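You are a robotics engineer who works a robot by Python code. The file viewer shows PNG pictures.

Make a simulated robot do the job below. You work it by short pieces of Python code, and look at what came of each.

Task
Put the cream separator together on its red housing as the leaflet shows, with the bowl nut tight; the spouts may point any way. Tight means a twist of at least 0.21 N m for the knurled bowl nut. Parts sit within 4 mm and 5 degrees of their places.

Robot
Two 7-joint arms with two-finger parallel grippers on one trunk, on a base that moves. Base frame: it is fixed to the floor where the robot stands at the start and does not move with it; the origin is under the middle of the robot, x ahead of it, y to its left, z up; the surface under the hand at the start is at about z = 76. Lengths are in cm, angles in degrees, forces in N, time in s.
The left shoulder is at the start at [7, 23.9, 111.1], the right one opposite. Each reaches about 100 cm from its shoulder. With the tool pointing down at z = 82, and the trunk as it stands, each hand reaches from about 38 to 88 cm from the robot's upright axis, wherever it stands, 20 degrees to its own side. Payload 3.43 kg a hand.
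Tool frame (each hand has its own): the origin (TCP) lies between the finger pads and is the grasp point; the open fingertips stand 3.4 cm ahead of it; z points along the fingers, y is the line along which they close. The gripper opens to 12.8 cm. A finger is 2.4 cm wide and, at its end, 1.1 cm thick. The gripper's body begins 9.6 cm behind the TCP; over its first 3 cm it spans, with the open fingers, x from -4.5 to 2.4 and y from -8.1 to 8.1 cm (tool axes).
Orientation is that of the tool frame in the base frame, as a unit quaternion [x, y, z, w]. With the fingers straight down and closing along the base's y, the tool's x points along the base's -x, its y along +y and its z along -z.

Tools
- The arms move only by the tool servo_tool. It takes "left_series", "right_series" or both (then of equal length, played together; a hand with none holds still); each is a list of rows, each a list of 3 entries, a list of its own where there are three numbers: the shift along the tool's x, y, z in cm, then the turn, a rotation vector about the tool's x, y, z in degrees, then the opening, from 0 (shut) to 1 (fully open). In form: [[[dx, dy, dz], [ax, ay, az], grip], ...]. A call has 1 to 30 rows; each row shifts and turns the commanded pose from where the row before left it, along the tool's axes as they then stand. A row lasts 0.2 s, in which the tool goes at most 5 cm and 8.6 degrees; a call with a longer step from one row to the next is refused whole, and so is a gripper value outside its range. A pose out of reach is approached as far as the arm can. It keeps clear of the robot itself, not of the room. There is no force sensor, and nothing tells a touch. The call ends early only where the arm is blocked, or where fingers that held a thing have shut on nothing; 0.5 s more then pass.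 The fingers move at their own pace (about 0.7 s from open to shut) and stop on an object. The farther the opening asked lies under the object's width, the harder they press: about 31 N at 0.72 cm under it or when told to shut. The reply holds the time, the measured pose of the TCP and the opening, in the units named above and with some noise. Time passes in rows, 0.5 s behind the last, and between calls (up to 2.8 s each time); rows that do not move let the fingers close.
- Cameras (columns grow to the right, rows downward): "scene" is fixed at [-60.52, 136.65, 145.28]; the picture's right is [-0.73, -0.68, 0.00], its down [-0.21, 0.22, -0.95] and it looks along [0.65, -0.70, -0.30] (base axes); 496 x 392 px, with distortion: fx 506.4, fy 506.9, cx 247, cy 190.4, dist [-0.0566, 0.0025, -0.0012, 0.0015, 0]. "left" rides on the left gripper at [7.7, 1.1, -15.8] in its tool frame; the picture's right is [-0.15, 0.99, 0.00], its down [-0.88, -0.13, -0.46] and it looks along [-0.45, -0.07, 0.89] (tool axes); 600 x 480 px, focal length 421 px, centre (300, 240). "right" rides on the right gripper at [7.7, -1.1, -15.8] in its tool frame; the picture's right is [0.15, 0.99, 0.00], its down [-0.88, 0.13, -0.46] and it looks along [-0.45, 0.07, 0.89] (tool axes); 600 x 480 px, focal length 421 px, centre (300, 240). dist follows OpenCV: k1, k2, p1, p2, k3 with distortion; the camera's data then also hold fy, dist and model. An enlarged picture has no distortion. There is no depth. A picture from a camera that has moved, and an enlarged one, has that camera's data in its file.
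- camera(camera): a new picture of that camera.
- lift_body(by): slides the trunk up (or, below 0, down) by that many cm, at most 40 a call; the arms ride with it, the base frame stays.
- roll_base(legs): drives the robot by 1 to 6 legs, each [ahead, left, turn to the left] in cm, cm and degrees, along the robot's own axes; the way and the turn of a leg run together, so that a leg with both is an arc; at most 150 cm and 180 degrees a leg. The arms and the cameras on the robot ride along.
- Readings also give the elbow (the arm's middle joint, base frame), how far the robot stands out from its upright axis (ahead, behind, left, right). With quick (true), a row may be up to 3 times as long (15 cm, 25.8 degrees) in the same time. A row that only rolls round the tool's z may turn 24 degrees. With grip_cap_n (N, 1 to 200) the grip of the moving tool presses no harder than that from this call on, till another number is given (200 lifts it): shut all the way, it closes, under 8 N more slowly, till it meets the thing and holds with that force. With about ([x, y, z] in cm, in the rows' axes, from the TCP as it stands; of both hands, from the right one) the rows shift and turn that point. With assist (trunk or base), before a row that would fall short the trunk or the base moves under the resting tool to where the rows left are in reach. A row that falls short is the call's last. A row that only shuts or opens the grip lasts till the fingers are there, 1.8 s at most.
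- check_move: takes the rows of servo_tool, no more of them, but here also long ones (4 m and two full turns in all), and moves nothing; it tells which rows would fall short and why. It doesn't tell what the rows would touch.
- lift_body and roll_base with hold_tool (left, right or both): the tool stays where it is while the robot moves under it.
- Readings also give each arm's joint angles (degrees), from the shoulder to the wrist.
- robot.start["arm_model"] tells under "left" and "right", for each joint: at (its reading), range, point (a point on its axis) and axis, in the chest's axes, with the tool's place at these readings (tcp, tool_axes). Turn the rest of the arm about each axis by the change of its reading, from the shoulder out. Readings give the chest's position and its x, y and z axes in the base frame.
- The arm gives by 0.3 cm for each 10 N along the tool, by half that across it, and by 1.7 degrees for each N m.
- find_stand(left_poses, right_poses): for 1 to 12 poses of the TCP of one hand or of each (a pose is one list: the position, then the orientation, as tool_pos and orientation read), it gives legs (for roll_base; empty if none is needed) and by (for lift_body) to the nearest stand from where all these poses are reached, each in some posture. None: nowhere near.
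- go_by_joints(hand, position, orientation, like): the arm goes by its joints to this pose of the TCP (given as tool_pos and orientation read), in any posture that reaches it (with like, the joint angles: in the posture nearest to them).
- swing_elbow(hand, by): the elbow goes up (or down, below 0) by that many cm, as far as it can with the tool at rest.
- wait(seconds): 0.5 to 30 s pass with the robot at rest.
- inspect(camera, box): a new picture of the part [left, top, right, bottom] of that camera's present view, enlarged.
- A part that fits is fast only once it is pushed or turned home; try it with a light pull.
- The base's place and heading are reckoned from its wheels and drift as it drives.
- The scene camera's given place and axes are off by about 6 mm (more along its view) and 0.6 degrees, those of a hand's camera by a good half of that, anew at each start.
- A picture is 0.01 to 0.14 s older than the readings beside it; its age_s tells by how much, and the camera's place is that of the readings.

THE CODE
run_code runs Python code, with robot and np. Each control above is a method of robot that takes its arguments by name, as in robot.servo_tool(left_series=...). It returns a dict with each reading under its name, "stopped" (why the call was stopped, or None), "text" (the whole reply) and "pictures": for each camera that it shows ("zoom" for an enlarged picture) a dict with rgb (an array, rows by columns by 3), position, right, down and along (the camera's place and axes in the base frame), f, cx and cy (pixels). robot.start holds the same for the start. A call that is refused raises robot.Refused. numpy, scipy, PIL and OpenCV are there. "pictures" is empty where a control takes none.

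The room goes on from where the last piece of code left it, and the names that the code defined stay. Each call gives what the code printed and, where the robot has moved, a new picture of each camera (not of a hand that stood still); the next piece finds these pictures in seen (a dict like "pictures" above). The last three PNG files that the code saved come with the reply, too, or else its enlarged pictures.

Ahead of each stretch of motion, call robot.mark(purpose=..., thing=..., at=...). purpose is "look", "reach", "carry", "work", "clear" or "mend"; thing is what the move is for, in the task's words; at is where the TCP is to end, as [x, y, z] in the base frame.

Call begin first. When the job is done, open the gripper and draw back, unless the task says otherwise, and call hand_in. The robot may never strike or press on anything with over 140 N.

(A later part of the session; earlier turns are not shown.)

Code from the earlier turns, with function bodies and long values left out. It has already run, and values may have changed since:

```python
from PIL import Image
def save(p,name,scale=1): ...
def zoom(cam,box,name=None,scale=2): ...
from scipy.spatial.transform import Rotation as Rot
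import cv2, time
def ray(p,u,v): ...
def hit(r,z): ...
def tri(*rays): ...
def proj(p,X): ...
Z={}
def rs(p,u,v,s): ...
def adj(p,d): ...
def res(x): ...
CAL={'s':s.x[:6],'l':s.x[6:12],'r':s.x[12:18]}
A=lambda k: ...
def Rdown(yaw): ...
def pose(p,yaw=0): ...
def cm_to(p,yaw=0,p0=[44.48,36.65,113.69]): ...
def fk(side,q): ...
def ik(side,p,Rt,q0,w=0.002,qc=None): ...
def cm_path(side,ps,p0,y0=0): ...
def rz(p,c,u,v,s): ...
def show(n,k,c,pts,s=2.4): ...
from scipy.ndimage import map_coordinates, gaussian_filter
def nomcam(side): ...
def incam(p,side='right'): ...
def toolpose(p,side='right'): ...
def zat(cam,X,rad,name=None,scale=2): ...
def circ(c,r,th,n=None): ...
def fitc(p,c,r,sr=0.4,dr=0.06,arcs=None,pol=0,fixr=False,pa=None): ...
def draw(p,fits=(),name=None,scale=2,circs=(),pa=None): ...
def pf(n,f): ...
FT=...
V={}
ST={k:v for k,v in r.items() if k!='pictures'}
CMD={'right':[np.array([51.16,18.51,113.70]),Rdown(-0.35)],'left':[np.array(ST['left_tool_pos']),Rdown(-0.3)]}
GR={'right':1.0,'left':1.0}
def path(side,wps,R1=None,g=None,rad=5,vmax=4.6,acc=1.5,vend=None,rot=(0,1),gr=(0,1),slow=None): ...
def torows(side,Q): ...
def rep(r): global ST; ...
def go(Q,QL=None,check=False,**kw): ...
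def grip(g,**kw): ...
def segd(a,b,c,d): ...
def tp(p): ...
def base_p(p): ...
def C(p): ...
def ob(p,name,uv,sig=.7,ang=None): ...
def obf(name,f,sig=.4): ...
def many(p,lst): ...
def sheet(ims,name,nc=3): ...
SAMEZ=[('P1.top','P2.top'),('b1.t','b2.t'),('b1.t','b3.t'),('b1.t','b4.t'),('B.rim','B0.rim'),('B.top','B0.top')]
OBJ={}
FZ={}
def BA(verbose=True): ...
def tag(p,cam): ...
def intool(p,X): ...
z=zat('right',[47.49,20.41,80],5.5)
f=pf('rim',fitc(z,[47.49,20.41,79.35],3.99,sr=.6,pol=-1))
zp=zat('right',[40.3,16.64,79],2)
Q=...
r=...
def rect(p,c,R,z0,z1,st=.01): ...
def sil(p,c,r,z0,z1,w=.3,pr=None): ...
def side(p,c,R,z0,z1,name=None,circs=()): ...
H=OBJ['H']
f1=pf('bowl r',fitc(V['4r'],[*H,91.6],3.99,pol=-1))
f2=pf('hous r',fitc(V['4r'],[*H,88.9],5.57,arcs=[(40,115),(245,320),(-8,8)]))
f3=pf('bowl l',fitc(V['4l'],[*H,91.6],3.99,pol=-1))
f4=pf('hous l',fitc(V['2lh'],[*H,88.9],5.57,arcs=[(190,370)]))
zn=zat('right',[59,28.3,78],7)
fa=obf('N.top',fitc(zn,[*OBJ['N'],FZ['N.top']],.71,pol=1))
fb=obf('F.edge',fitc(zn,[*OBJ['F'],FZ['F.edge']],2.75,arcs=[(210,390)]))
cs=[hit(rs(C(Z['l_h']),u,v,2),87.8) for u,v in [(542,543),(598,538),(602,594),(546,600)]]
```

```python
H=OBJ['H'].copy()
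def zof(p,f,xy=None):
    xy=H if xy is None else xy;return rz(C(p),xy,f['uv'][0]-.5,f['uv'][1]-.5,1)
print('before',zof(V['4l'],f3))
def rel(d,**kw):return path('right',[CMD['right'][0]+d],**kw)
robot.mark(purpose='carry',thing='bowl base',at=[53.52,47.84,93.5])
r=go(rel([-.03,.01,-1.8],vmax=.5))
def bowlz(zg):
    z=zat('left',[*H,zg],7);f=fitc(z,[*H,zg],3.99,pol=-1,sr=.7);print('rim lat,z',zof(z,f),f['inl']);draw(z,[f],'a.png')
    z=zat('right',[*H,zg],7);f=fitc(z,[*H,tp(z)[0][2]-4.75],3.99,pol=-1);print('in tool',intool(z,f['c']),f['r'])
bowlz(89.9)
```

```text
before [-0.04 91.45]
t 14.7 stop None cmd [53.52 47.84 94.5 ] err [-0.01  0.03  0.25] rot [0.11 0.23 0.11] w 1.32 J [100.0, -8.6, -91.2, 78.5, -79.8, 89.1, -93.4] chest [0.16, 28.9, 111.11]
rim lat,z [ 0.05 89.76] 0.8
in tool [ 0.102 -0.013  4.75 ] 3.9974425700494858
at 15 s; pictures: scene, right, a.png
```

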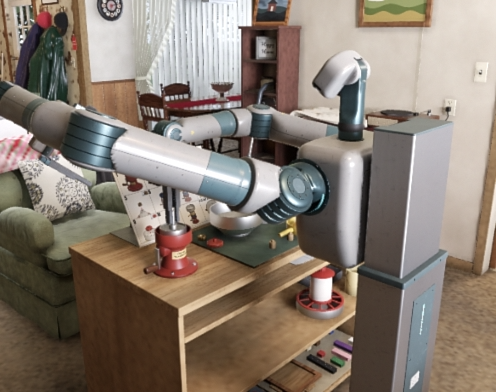

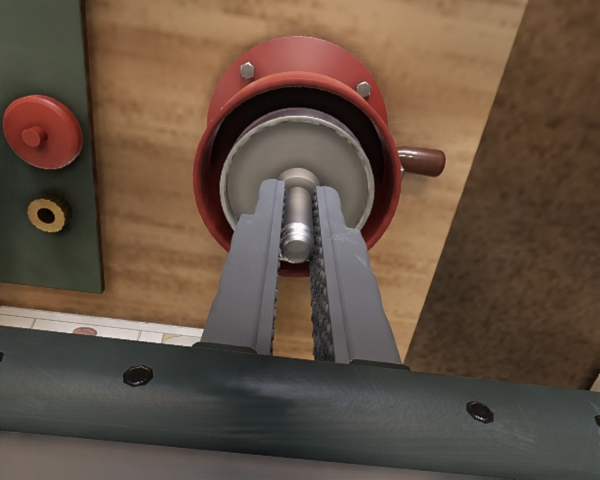

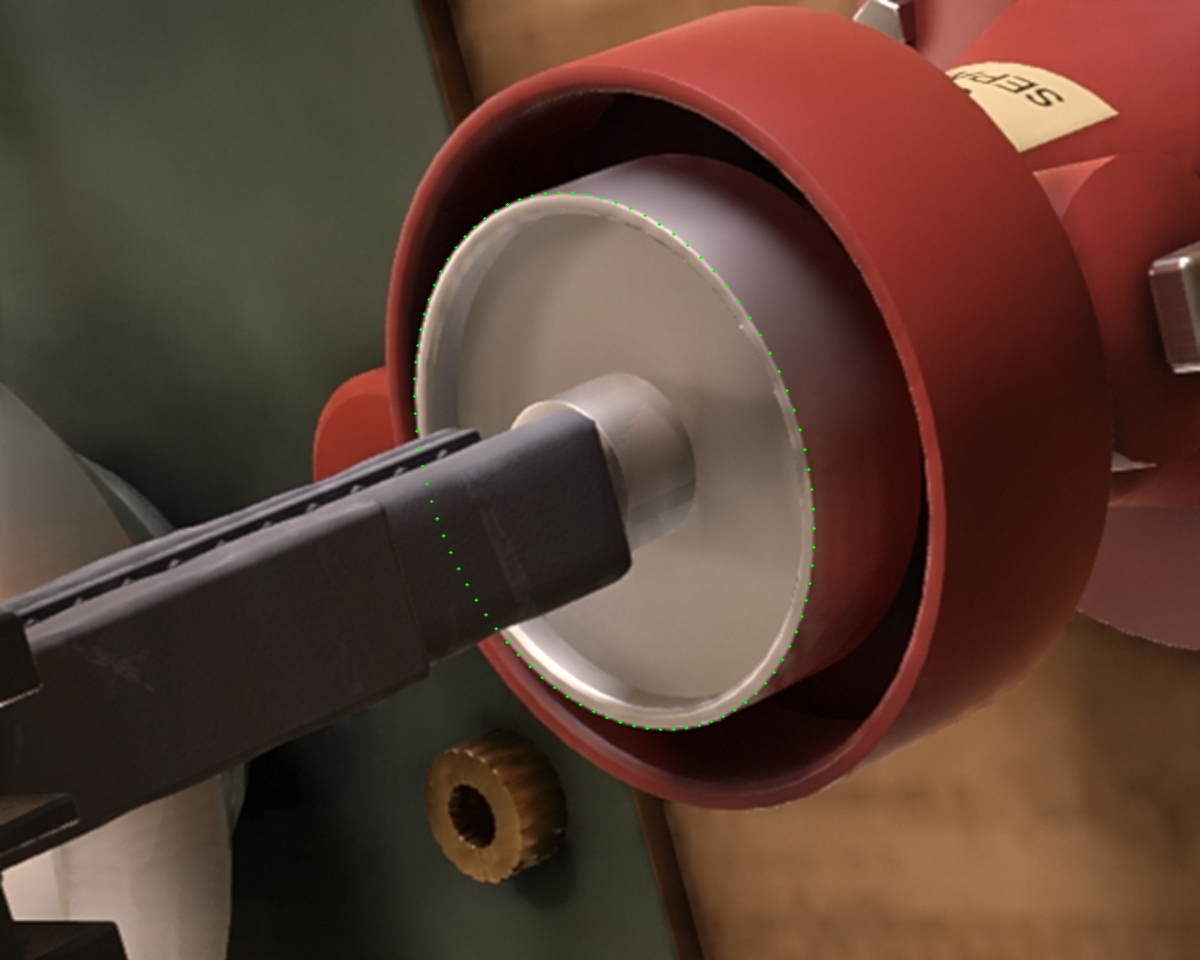

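```python
r=go(rel([0,0,-.4],vmax=.3));bowlz(89.5)
```

```text
t 15.4 stop None cmd [53.52 47.84 94.1 ] err [-0.01  0.04  0.65] rot [0.   0.23 0.11] w 1.32 J [100.0, -8.8, -91.2, 78.3, -79.8, 89.2, -93.5] chest [0.13, 28.86, 111.11]
rim lat,z [ 0.05 89.76] 0.7916666666666666
in tool [ 0.102 -0.014  4.75 ] 3.997592682673476
at 15 s; pictures: scene, a.png
```

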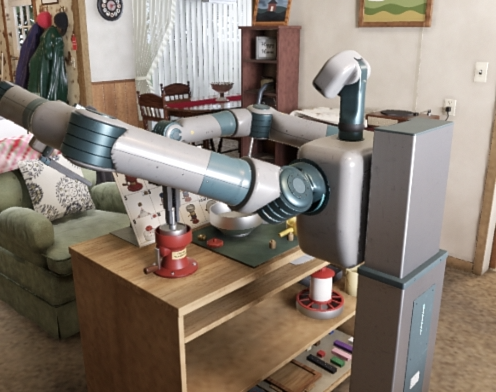

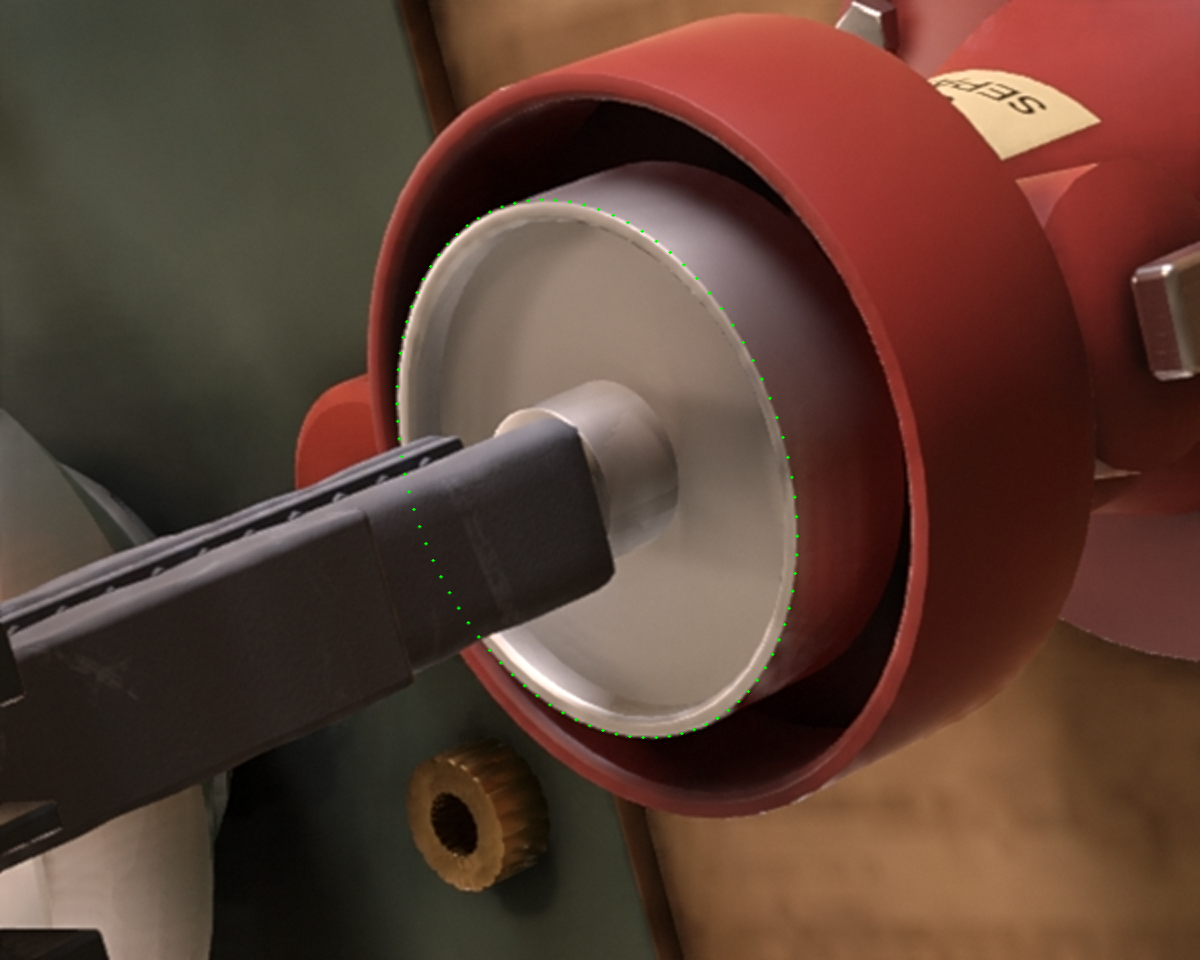

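```python
def twist(deg,n,dz=0,off=(0,0,0),g=None):
    p,R=CMD['right'];c=p+R.apply(off);g0=GR['right'];g=g0 if g is None else g;Q=[]
    for i in range(1,n+1):
        Ri=Rot.from_euler('z',deg*i/n,degrees=True)*R;Q.append((c-Ri.apply(off)+[0,0,dz*i/n],Ri,g))
    return Q
robot.mark(purpose='work',thing='bowl base',at=[53.5,47.84,93.5])
z0=ST['right_tool_pos'][2]
for i in range(7):
    r=go(twist(-14,4,dz=.1 if i==0 else 0,off=(.1,0,0)))
    if r['right_tool_pos'][2]<z0-.2:break
bowlz(89.5)
```

```text
t 16.7 stop None cmd [53.52 47.82 94.2 ] err [0.09 0.18 0.52] rot [-0.04  0.58  0.45] w 1.32 J [100.3, -8.8, -91.7, 77.9, -79.0, 88.9, -80.2] chest [0.15, 28.89, 111.09]
t 18.0 stop None cmd [53.51 47.79 94.2 ] err [-0.05  0.12 -0.12] rot [-0.06  0.25  0.12] w 1.32 J [100.6, -8.7, -92.7, 78.7, -78.8, 87.8, -65.4] chest [0.3, 28.95, 111.06]
rim lat,z [ 0.13 89.35] 0.7916666666666666
in tool [ 0.097 -0.022  4.751] 3.9992271282707073
at 18 s; pictures: scene, right, a.png
```

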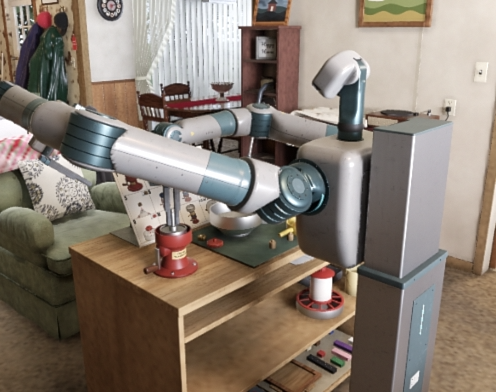

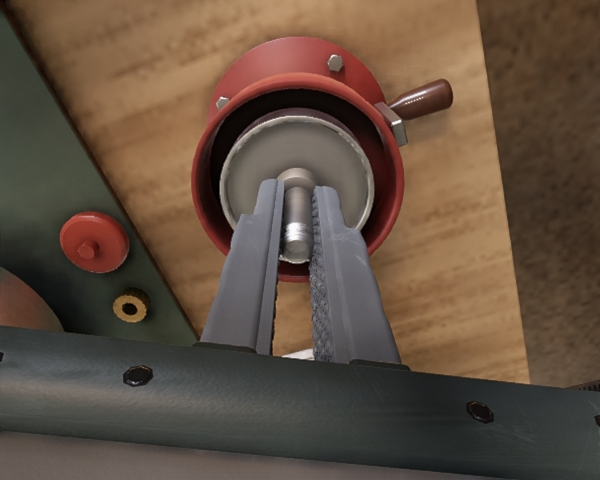

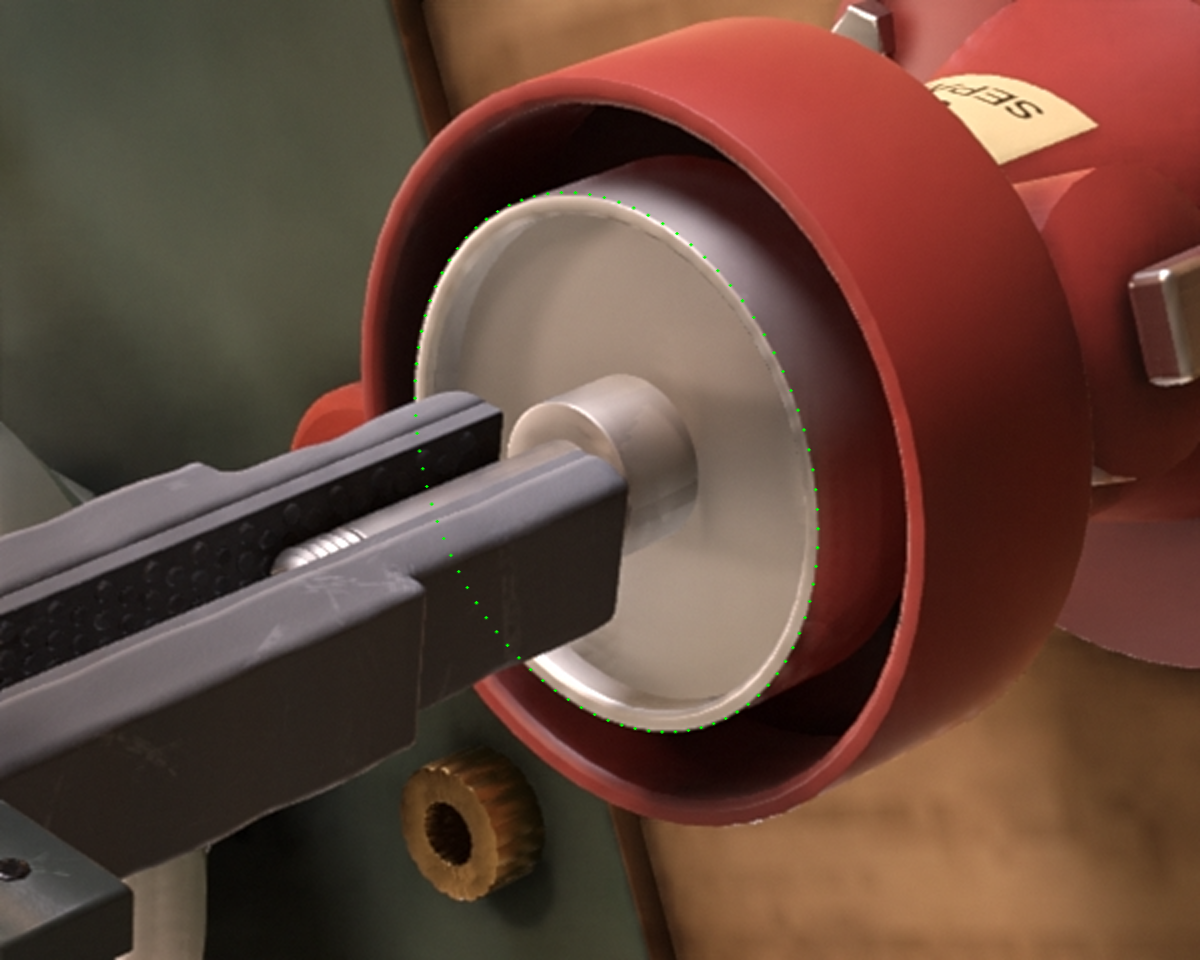

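```python
robot.mark(purpose='work',thing='bowl base',at=[53.5,47.8,93.3])
r=go(rel([0,0,-1.15],vmax=.35));bowlz(88.7)
z=zat('scene',[*H,90],7);side(z,H,7,85,97,'b.png')
```

```text
t 19.1 stop None cmd [53.51 47.79 93.05] err [0.02 0.06 0.55] rot [-0.06  0.25  0.12] w 1.32 J [100.1, -8.7, -93.0, 78.7, -79.3, 87.4, -65.5] chest [0.15, 28.89, 111.11]
rim lat,z [ 0.08 88.9 ] 0.8
in tool [ 0.099 -0.021  4.75 ] 3.9988622893664765
at 19 s; pictures: scene, right, a.png, b.png
```

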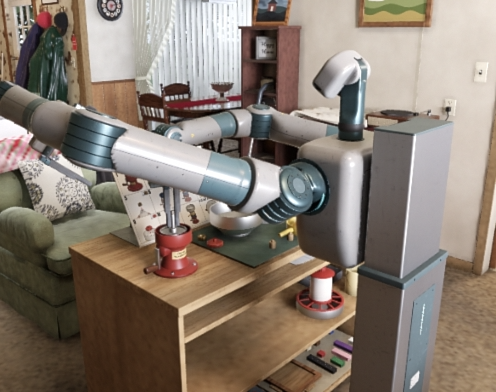

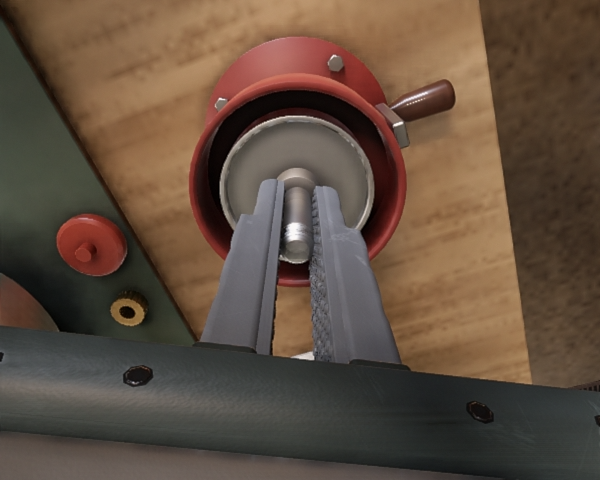

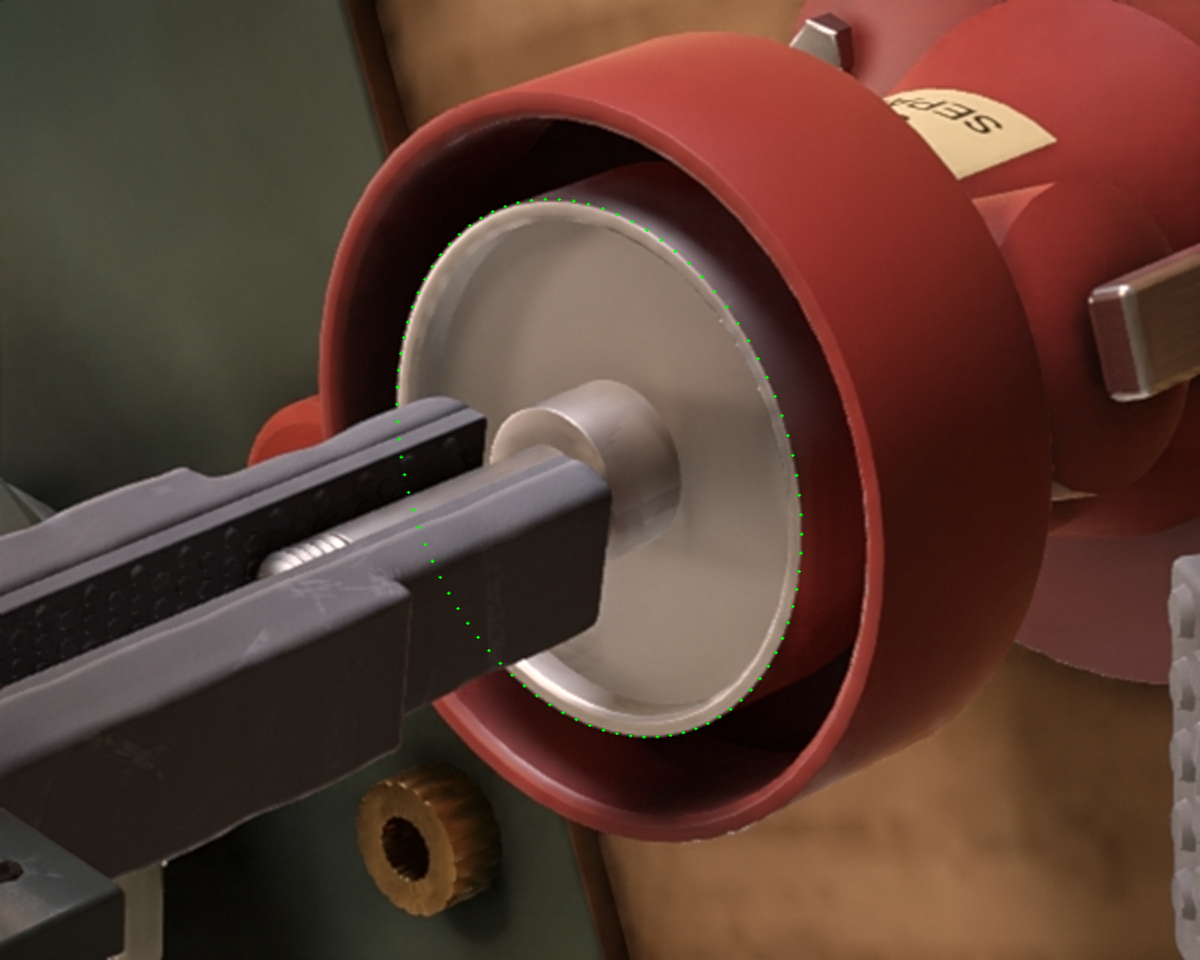

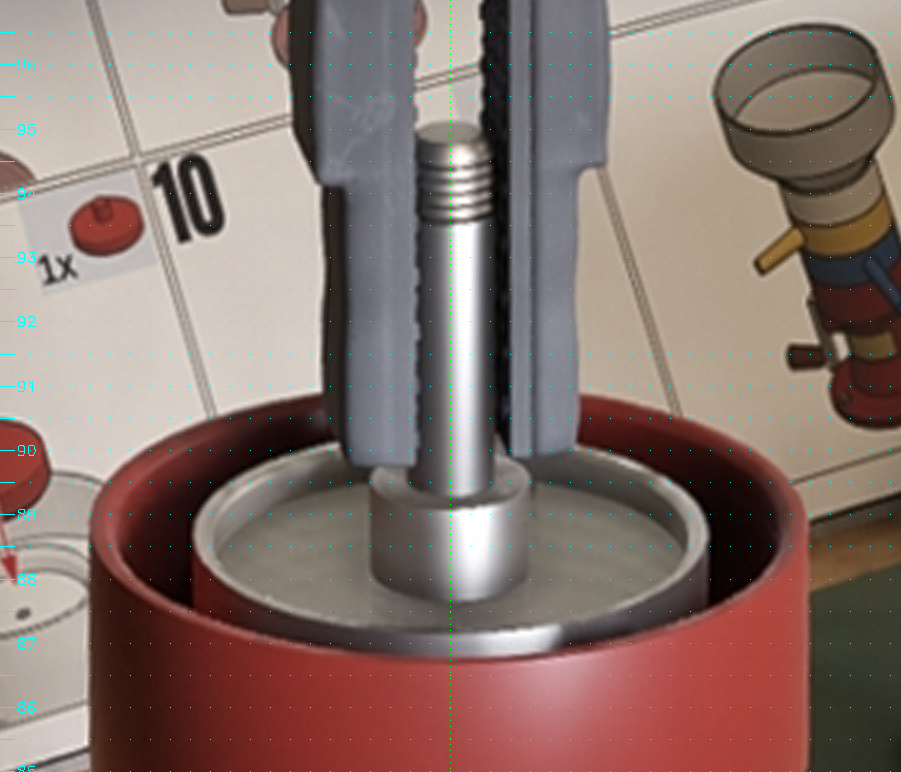

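```python
zl=zat('left',[*H,88.7],7)
def hz(p):return fitc(p,[*H,88.9],5.6,arcs=[(190,245),(310,370)],fixr=True)
fa=hz(V['2lh']);fb=fitc(V['2lh'],[*H,86.35],.85,pol=-1,arcs=[(0,200)],sr=.3);print('housing',zof(V['2lh'],fa),'collar',zof(V['2lh'],fb),fb['r'])
fc=hz(zl);fd=fitc(zl,[*H,88.8],3.99,pol=-1);print('housing',zof(zl,fc),'rim',zof(zl,fd))
fe=fitc(V['4l'],[*H,91.45],3.99,pol=-1);ff=fitc(V['4l'],[*H,89.15],4,pol=-1,arcs=[(30,180)],fixr=True);print('rim',zof(V['4l'],fe),'bottom',zof(V['4l'],ff))
sheet([draw(V['2lh'],[fa,fb],scale=1),draw(zl,[fc,fd],scale=1),draw(V['4l'],[fe,ff],scale=1)],'a.png')
```

```text
housing [-0.03 89.04] collar [-0.05 86.39] 0.8965353669369734
housing [ 0.06 89.13] rim [ 0.08 88.9 ]
rim [-0.04 91.45] bottom [-0.04 89.2 ]
at 19 s; pictures: a.png
```

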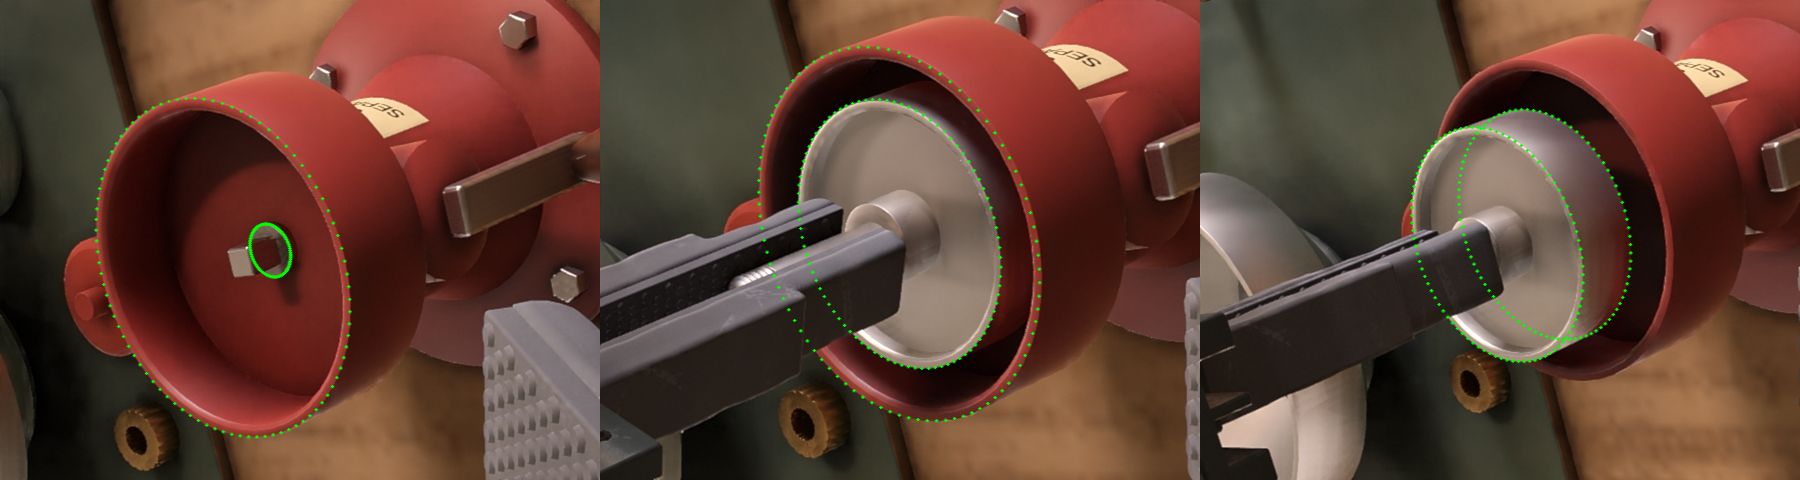

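```python
r=go(rel([0,0,-.55],vmax=.3))
def gap():
    zl=zat('left',[*H,88.7],7);fc=hz(zl);fd=fitc(zl,[*H,88.8],3.99,pol=-1);print('housing',zof(zl,fc),'rim',zof(zl,fd))
gap();bowlz(88.7)
```

```text
t 19.6 stop None cmd [53.51 47.79 92.5 ] err [0.02 0.05 1.1 ] rot [0.17 0.19 0.09] w 1.32 J [100.0, -8.7, -93.0, 78.5, -79.3, 87.4, -65.6] chest [0.13, 28.97, 111.16]
housing [ 0.01 89.01] rim [ 0.03 88.82]
rim lat,z [ 0.03 88.82] 0.8
in tool [ 0.099 -0.02   4.75 ] 3.998681689658101
at 20 s; pictures: scene, a.png
```

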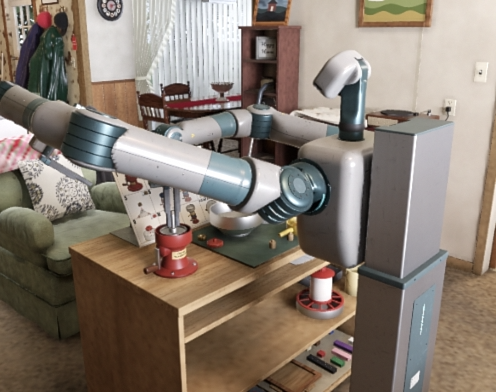

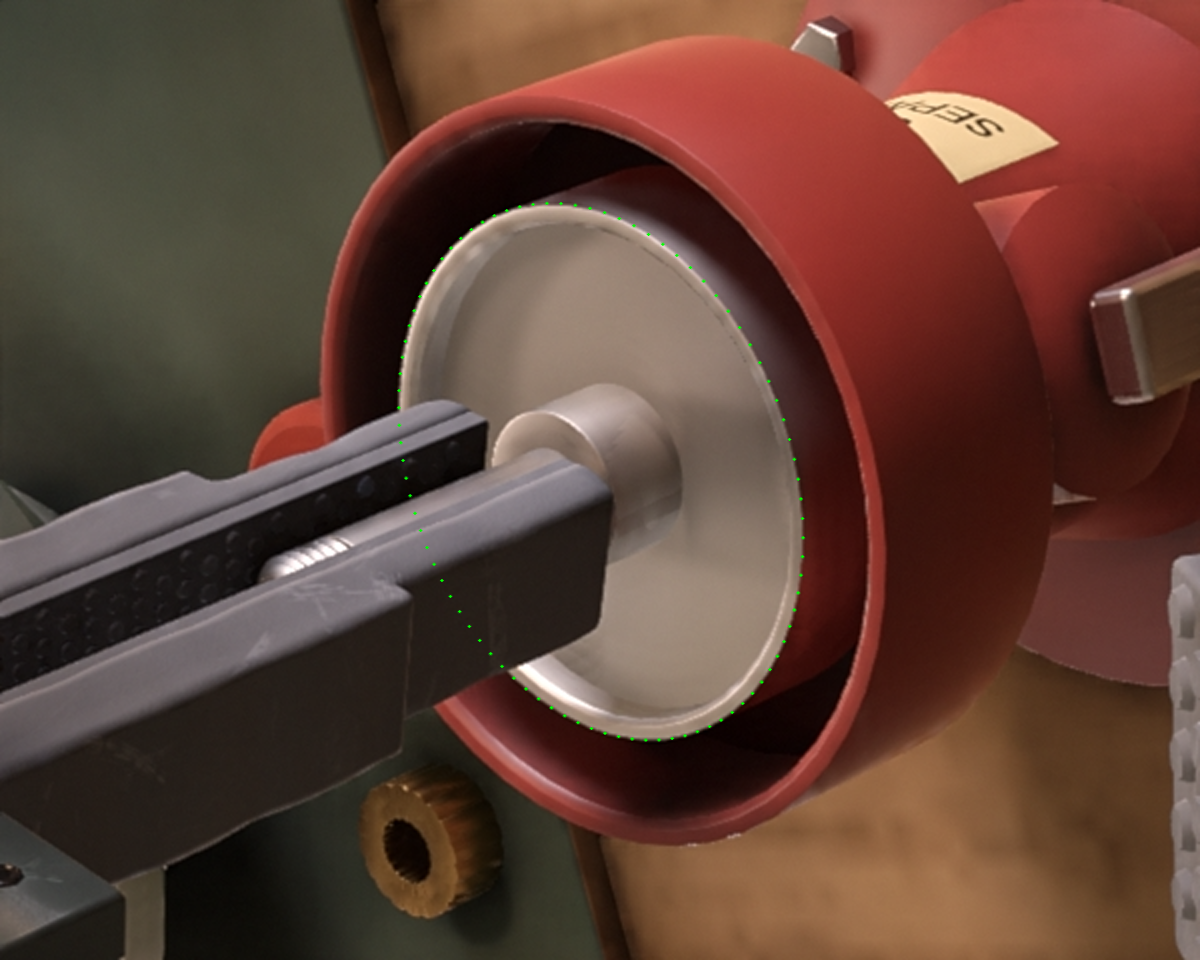

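```python
robot.mark(purpose='work',thing='bowl base',at=[53.5,47.8,93.8])
r=go(rel([0,0,1.35],vmax=.6));gap()
```

```text
t 20.5 stop None cmd [53.51 47.79 93.85] err [ 0.13  0.18 -0.12] rot [-0.14  0.39  0.09] w 1.32 J [100.2, -8.8, -92.9, 78.4, -79.0, 87.7, -65.6] chest [0.33, 28.98, 111.02]
housing [-0.03 88.96] rim [-0.06 88.76]
at 20 s; pictures: scene, 258_zoom.png
```

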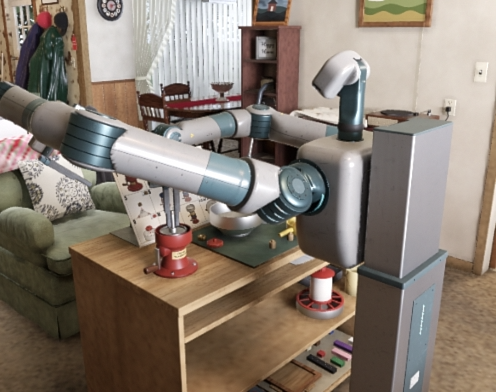

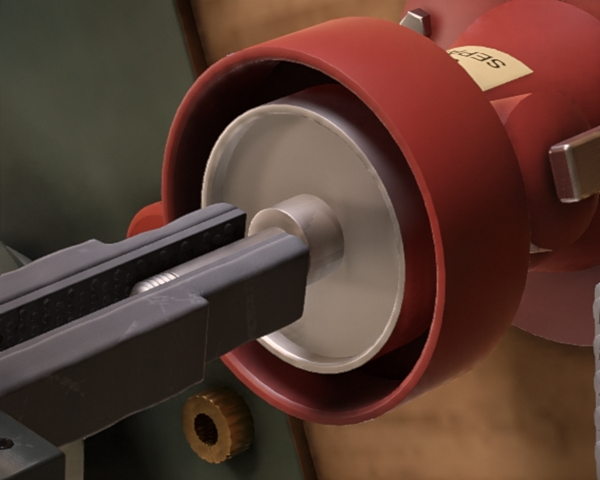

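```python
robot.mark(purpose='clear',thing='bowl base',at=[53.5,47.8,101])
r=grip(4.6/12.8)
robot.mark(purpose='reach',thing='first disc',at=[66.9,-13.6,82])
D=np.array(OBJ['D1'])
Q=path('right',[[*CMD['right'][0][:2],103],[*D,97],[*D,84.6]],rad=[4,9])
if go(Q,check=True):r=go(Q)
def disc_look(D,name,n=None):
    z=zat('right',[*D,78],4.2);f=fitc(z,[*D,79.02],.746,pol=1,sr=.8,dr=.03);f2=fitc(z,[*f['c'][:2],77.0],2.9,pol=-1,sr=.3,dr=.08)
    for k,ff in(('hole',f),('rim',f2)):
        pf(k,ff);print('   in tool',intool(z,ff['c']))
        if n:ob(z,n+'.'+k,ff['uv'],.6,ff['ang'])
    draw(z,[f,f2],name);return z,f,f2
z,f,f2=disc_look(D,'a.png')
V['5l']=zat('left',[*H,92],7,'b.png');V['5s']=zat('scene',[*H,92],7);side(V['5s'],H,7,85,99,'c.png')
```

```text
t 21.2 stop None cmd [53.51 47.79 93.85] err [ 0.1   0.18 -0.09] rot [0.17 0.19 0.09] w 4.61 J [100.3, -8.6, -92.8, 78.8, -79.2, 87.5, -65.4] chest [0.34, 28.98, 111.06]
21 every row is in reach
t 26.4 stop None cmd [ 66.93 -13.63  84.6 ] err [-0.03  0.05 -0.27] rot [ 0.14  0.08 -0.02] w 4.61 J [90.8, 51.9, -95.5, 81.3, -88.7, 85.1, -123.0] chest [0.2, 28.8, 111.01]
hole [ 67.026 -13.499  79.02 ] 0.762 inl 0.88
   in tool [-0.076  0.129  5.359]
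rim [ 67.05  -13.504  77.   ] 2.911 inl 0.66
   in tool [-0.106  0.133  7.379]
at 26 s; pictures: scene, right, a.png, b.png, c.png
```

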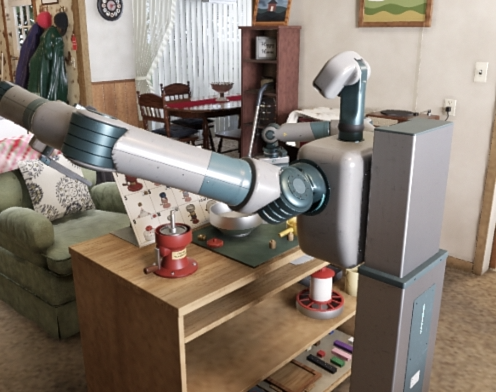

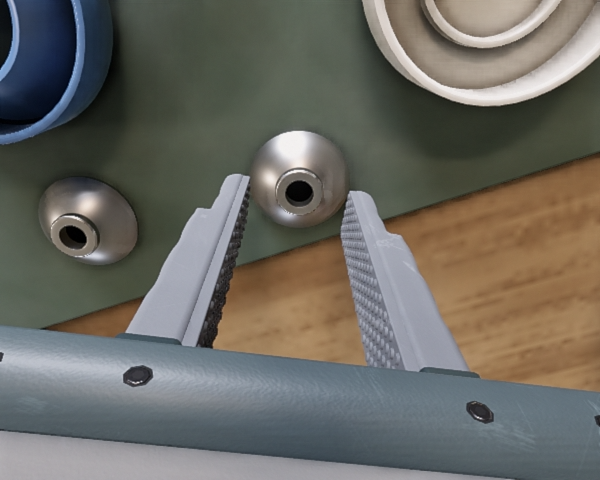

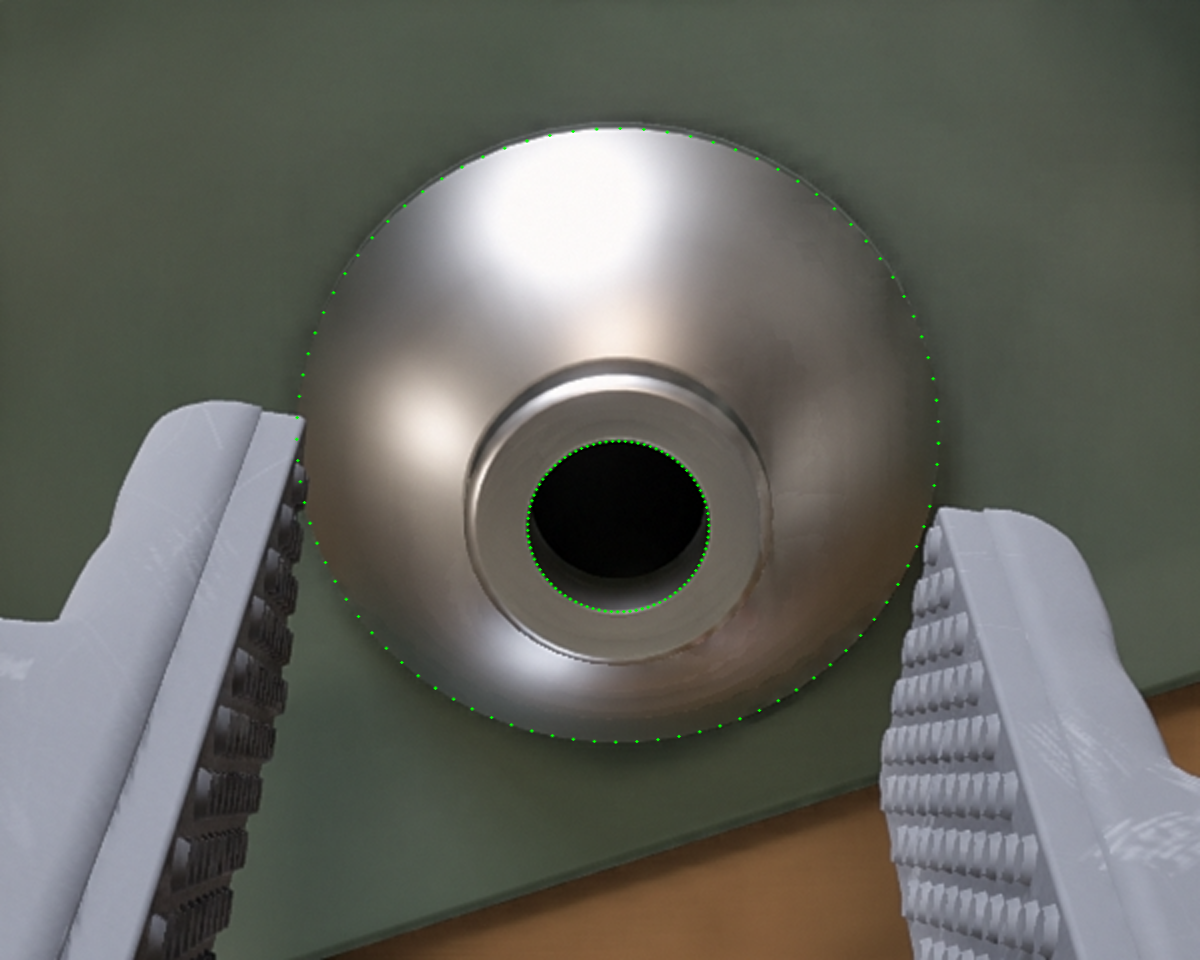

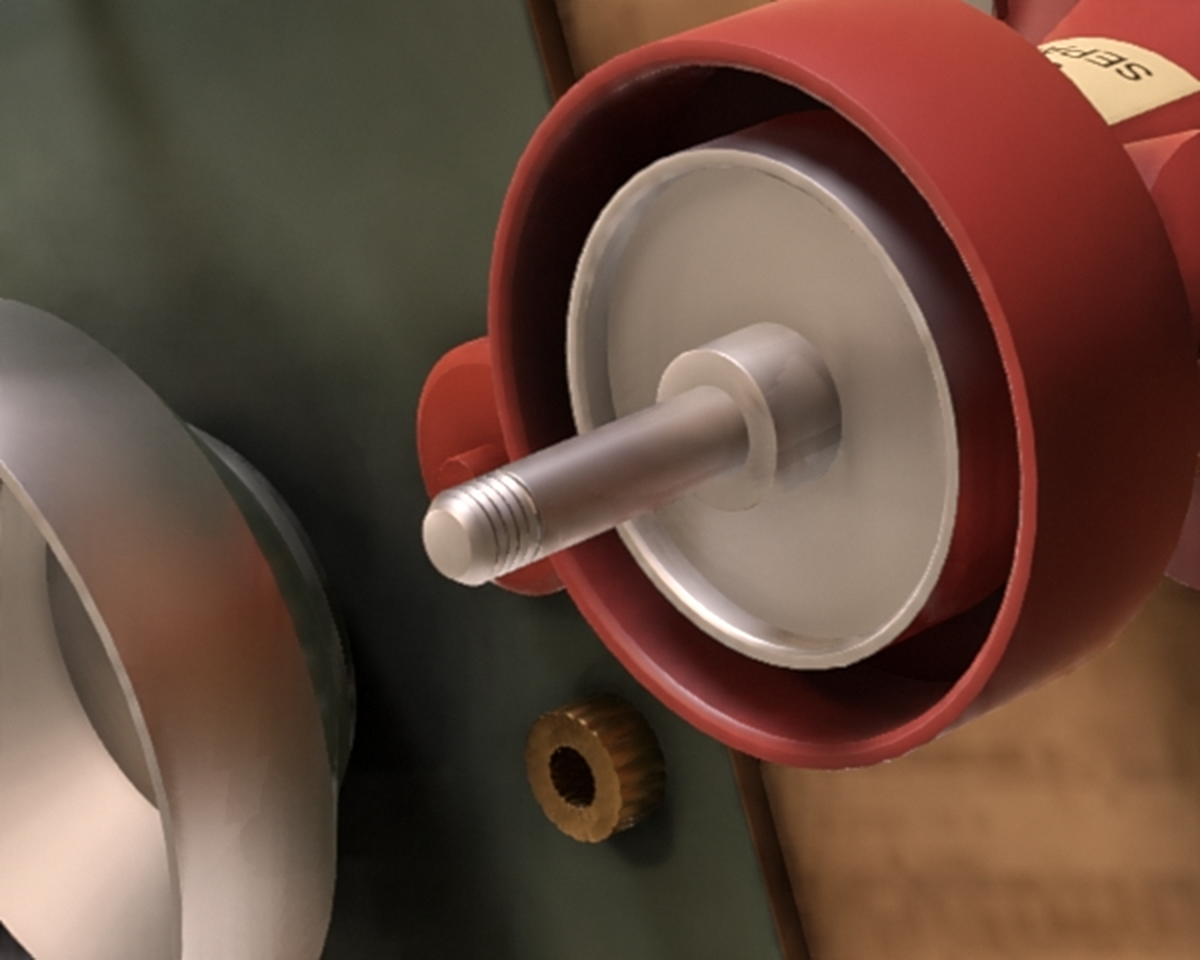

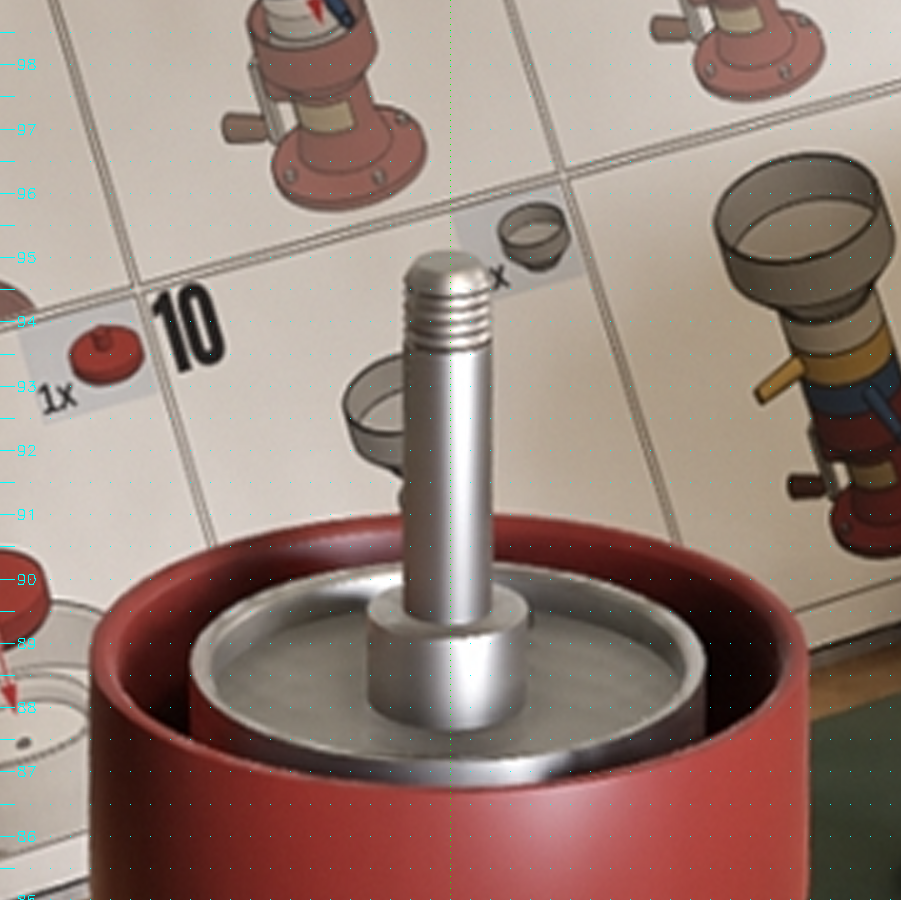

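```python
ob(z,'D1.hole',f['uv'],.6);ob(z,'D1.rim',f2['uv'],.8,f2['ang']);V['5d']=z
fx=obf('D1.rim',fitc(Z['r_c'],[*D,77.0],2.9,pol=-1,sr=.5),.8);fy=obf('D1.rim',fitc(V['1c'],[*D,77.0],2.9,pol=-1,sr=.5),.8)
D2=hit(ray(C(tag(seen['right'],'r')),72,237),79.02);z2=zat('right',D2-[0,0,1],4);g=pf('D2',fitc(z2,D2,.76,pol=1,sr=.4));ob(z2,'D2.hole',g['uv'],.6);ob(Z['s_b'],'D2.hole',[570.5/2.4,170.5/2.4],1)
SAMEZ+=[('D1.hole','D2.hole')]
BA()
f=fitc(z,[*OBJ['D1'],FZ['D1.hole']],.76,pol=1);print(intool(z,f['c']),tp(z)[0])
fb=fitc(z,[*f['c'][:2],FZ['D1.hole']-.7],.76,pol=1,arcs=[(-90,35)],fixr=True,sr=.2);print('hole bottom',zof(z,fb,f['c']))
fb2=fitc(z,[*f['c'][:2],FZ['D1.hole']-.6],1.33,pol=1,arcs=[(80,225)],sr=.1,dr=.04);print('hub foot',zof(z,fb2,f['c']),fb2['r'])
draw(z,[f,fb,fb2],'a.png')
D3=hit(rs(C(Z['s_c']),524,568,2.4),FZ['D1.hole']);print(D3);side(Z['s_c'],D3,3.5,75,80.5,'b.png')
```

```text
D1.rim [ 66.951 -13.729  77.   ] 2.807 inl 0.54
D1.rim [ 66.993 -13.649  77.   ] 2.901 inl 0.68
D2 [ 65.206 -26.305  79.02 ] 0.761 inl 0.92
cost 21.0 n 72 drift [ 0.005 -0.147  0.012  0.123]
{'s': array([ 0.011, -0.146, -0.254,  0.515, -0.039, -0.013]), 'l': array([-0.096, -0.336, -0.642, -0.065,  0.032,  0.003]), 'r': array([ 0.066, -0.116, -0.022,  0.147,  0.214,  0.009])}
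B.rim [47.47 20.42] 79.3 3.992
B.top [47.47 20.42] 85.48 0
B0.rim [42.96 24.13] 79.3 3.99
B0.top [42.96 24.13] 85.48 0
C.hole [59.97 -2.19] 78.51 0.279
D1.hole [ 66.94 -13.53] 79.1 0.745
D1.rim [ 66.94 -13.53] 77.14 2.881
D2.hole [ 65.14 -26.26] 79.1 0
F.edge [55.89 28.46] 78.03 2.75
F.knob [55.89 28.46] 79.28 0
H.stub [53.41 47.87] 87.76 0
N.top [62.63 28.23] 78.34 0.711
P1.sh [40.28 16.64] 78.97 1.096
P1.top [40.28 16.64] 79.67 0
P2.top [40.31  7.15] 79.67 0
T.hole [58.97 14.89] 78.45 0.377
T.rim [58.97 14.89] 85.88 9.537
U.hole [ 53.99 -24.28] 81.14 0
Y.hole [42.   -1.81] 80.32 0
b1.t [49.12 52.19] 77.56 0
b2.t [49.13 43.57] 77.56 0
b3.t [57.75 52.18] 77.56 0
b4.t [57.76 43.58] 77.56 0
big []
[-0.046  0.123  5.276] [ 66.909 -13.588  84.379]
hole bottom [-0.01 78.32]
hub foot [ 0.   78.52] 1.2831187467567489
[ 40.887 -17.138  79.104]
at 26 s; pictures: a.png, b.png
```

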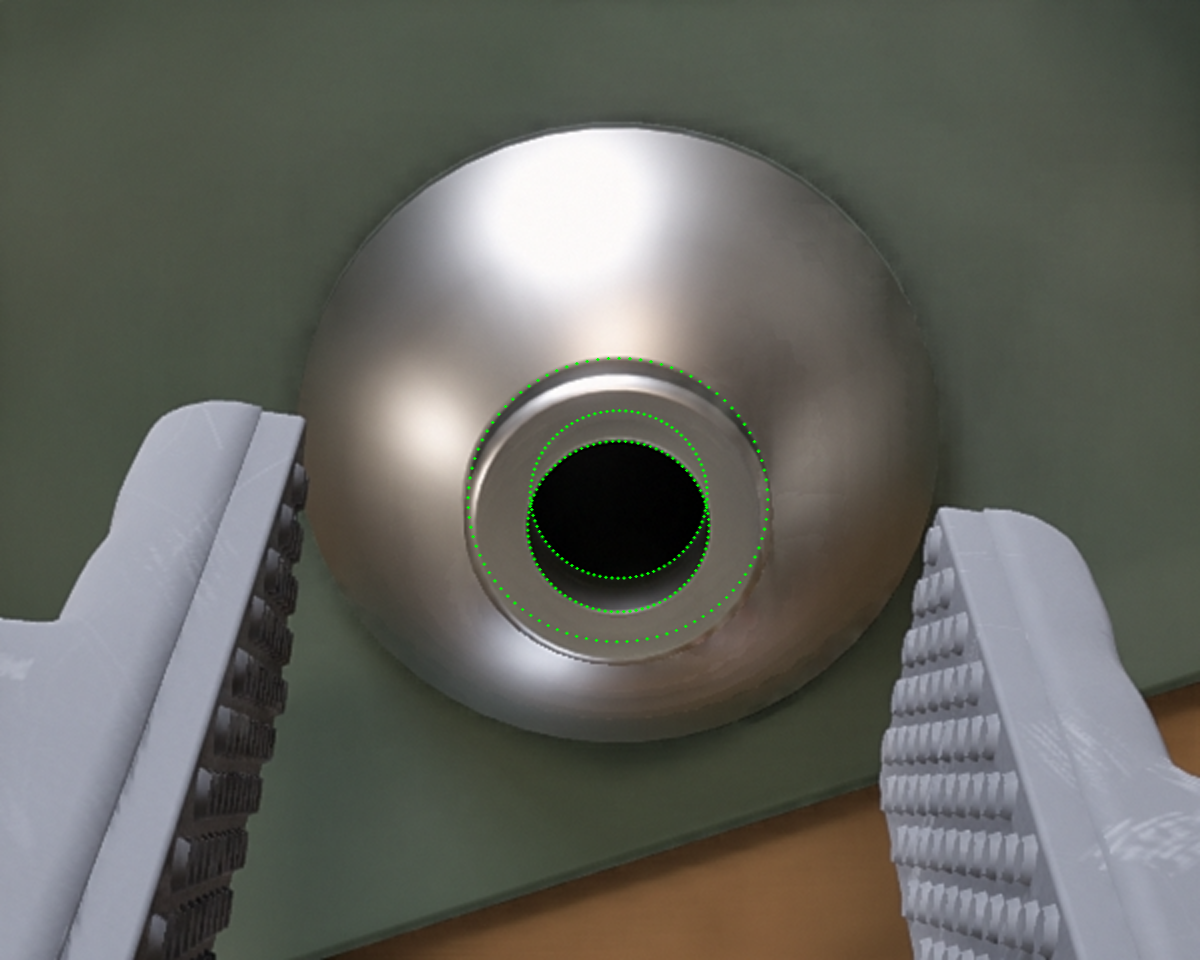

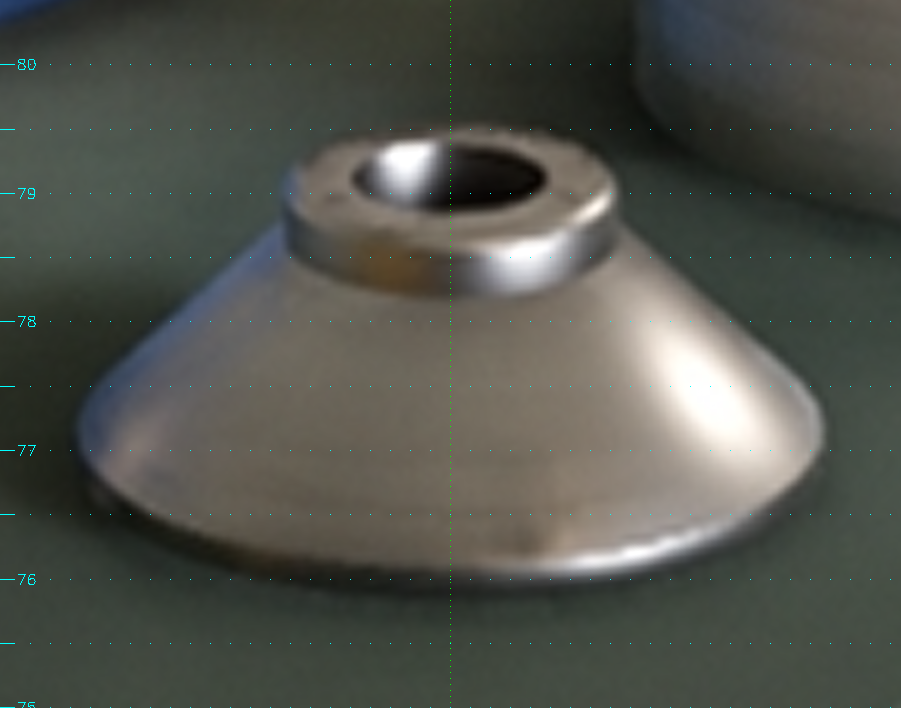

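```python
def CT(p):return adj(incam(p),CAL['r'])
for p,w,a,b in [(V['5d'],4.61,(306,417),(939,507)),(V['3base'],3.89,(426,376),(798,431)),(V['4r'],1.32,(555,448),(674,466))]:
    A_,B_=hit(rs(CT(p),*a,2),3.4),hit(rs(CT(p),*b,2),3.4);print(w,A_,B_,B_[1]-A_[1]-w)
for p,u,v,X in FT:print(hit(rs(CT(p),u,v,2),3.4))
im=side(V['4s'],H,4.5,88,96,'a.png');im=side(V['4l'],H,4.5,88,96,'b.png')
zat('left',[*OBJ['D1'],80],5,'c.png')
```

```text
4.61 [ 1.18  -2.419  3.4  ] [1.174 2.404 3.4  ] 0.21301625984258798
3.89 [ 1.195 -2.051  3.4  ] [1.166 2.046 3.4  ] 0.20769592830125516
1.32 [ 1.2   -0.777  3.4  ] [1.184 0.755 3.4  ] 0.21209604394824222
[ 1.183 -6.52   3.4  ]
[-1.201 -6.504  3.4  ]
[1.185 6.525 3.4  ]
[-1.175  6.507  3.4  ]
at 26 s; pictures: a.png, b.png, c.png
```

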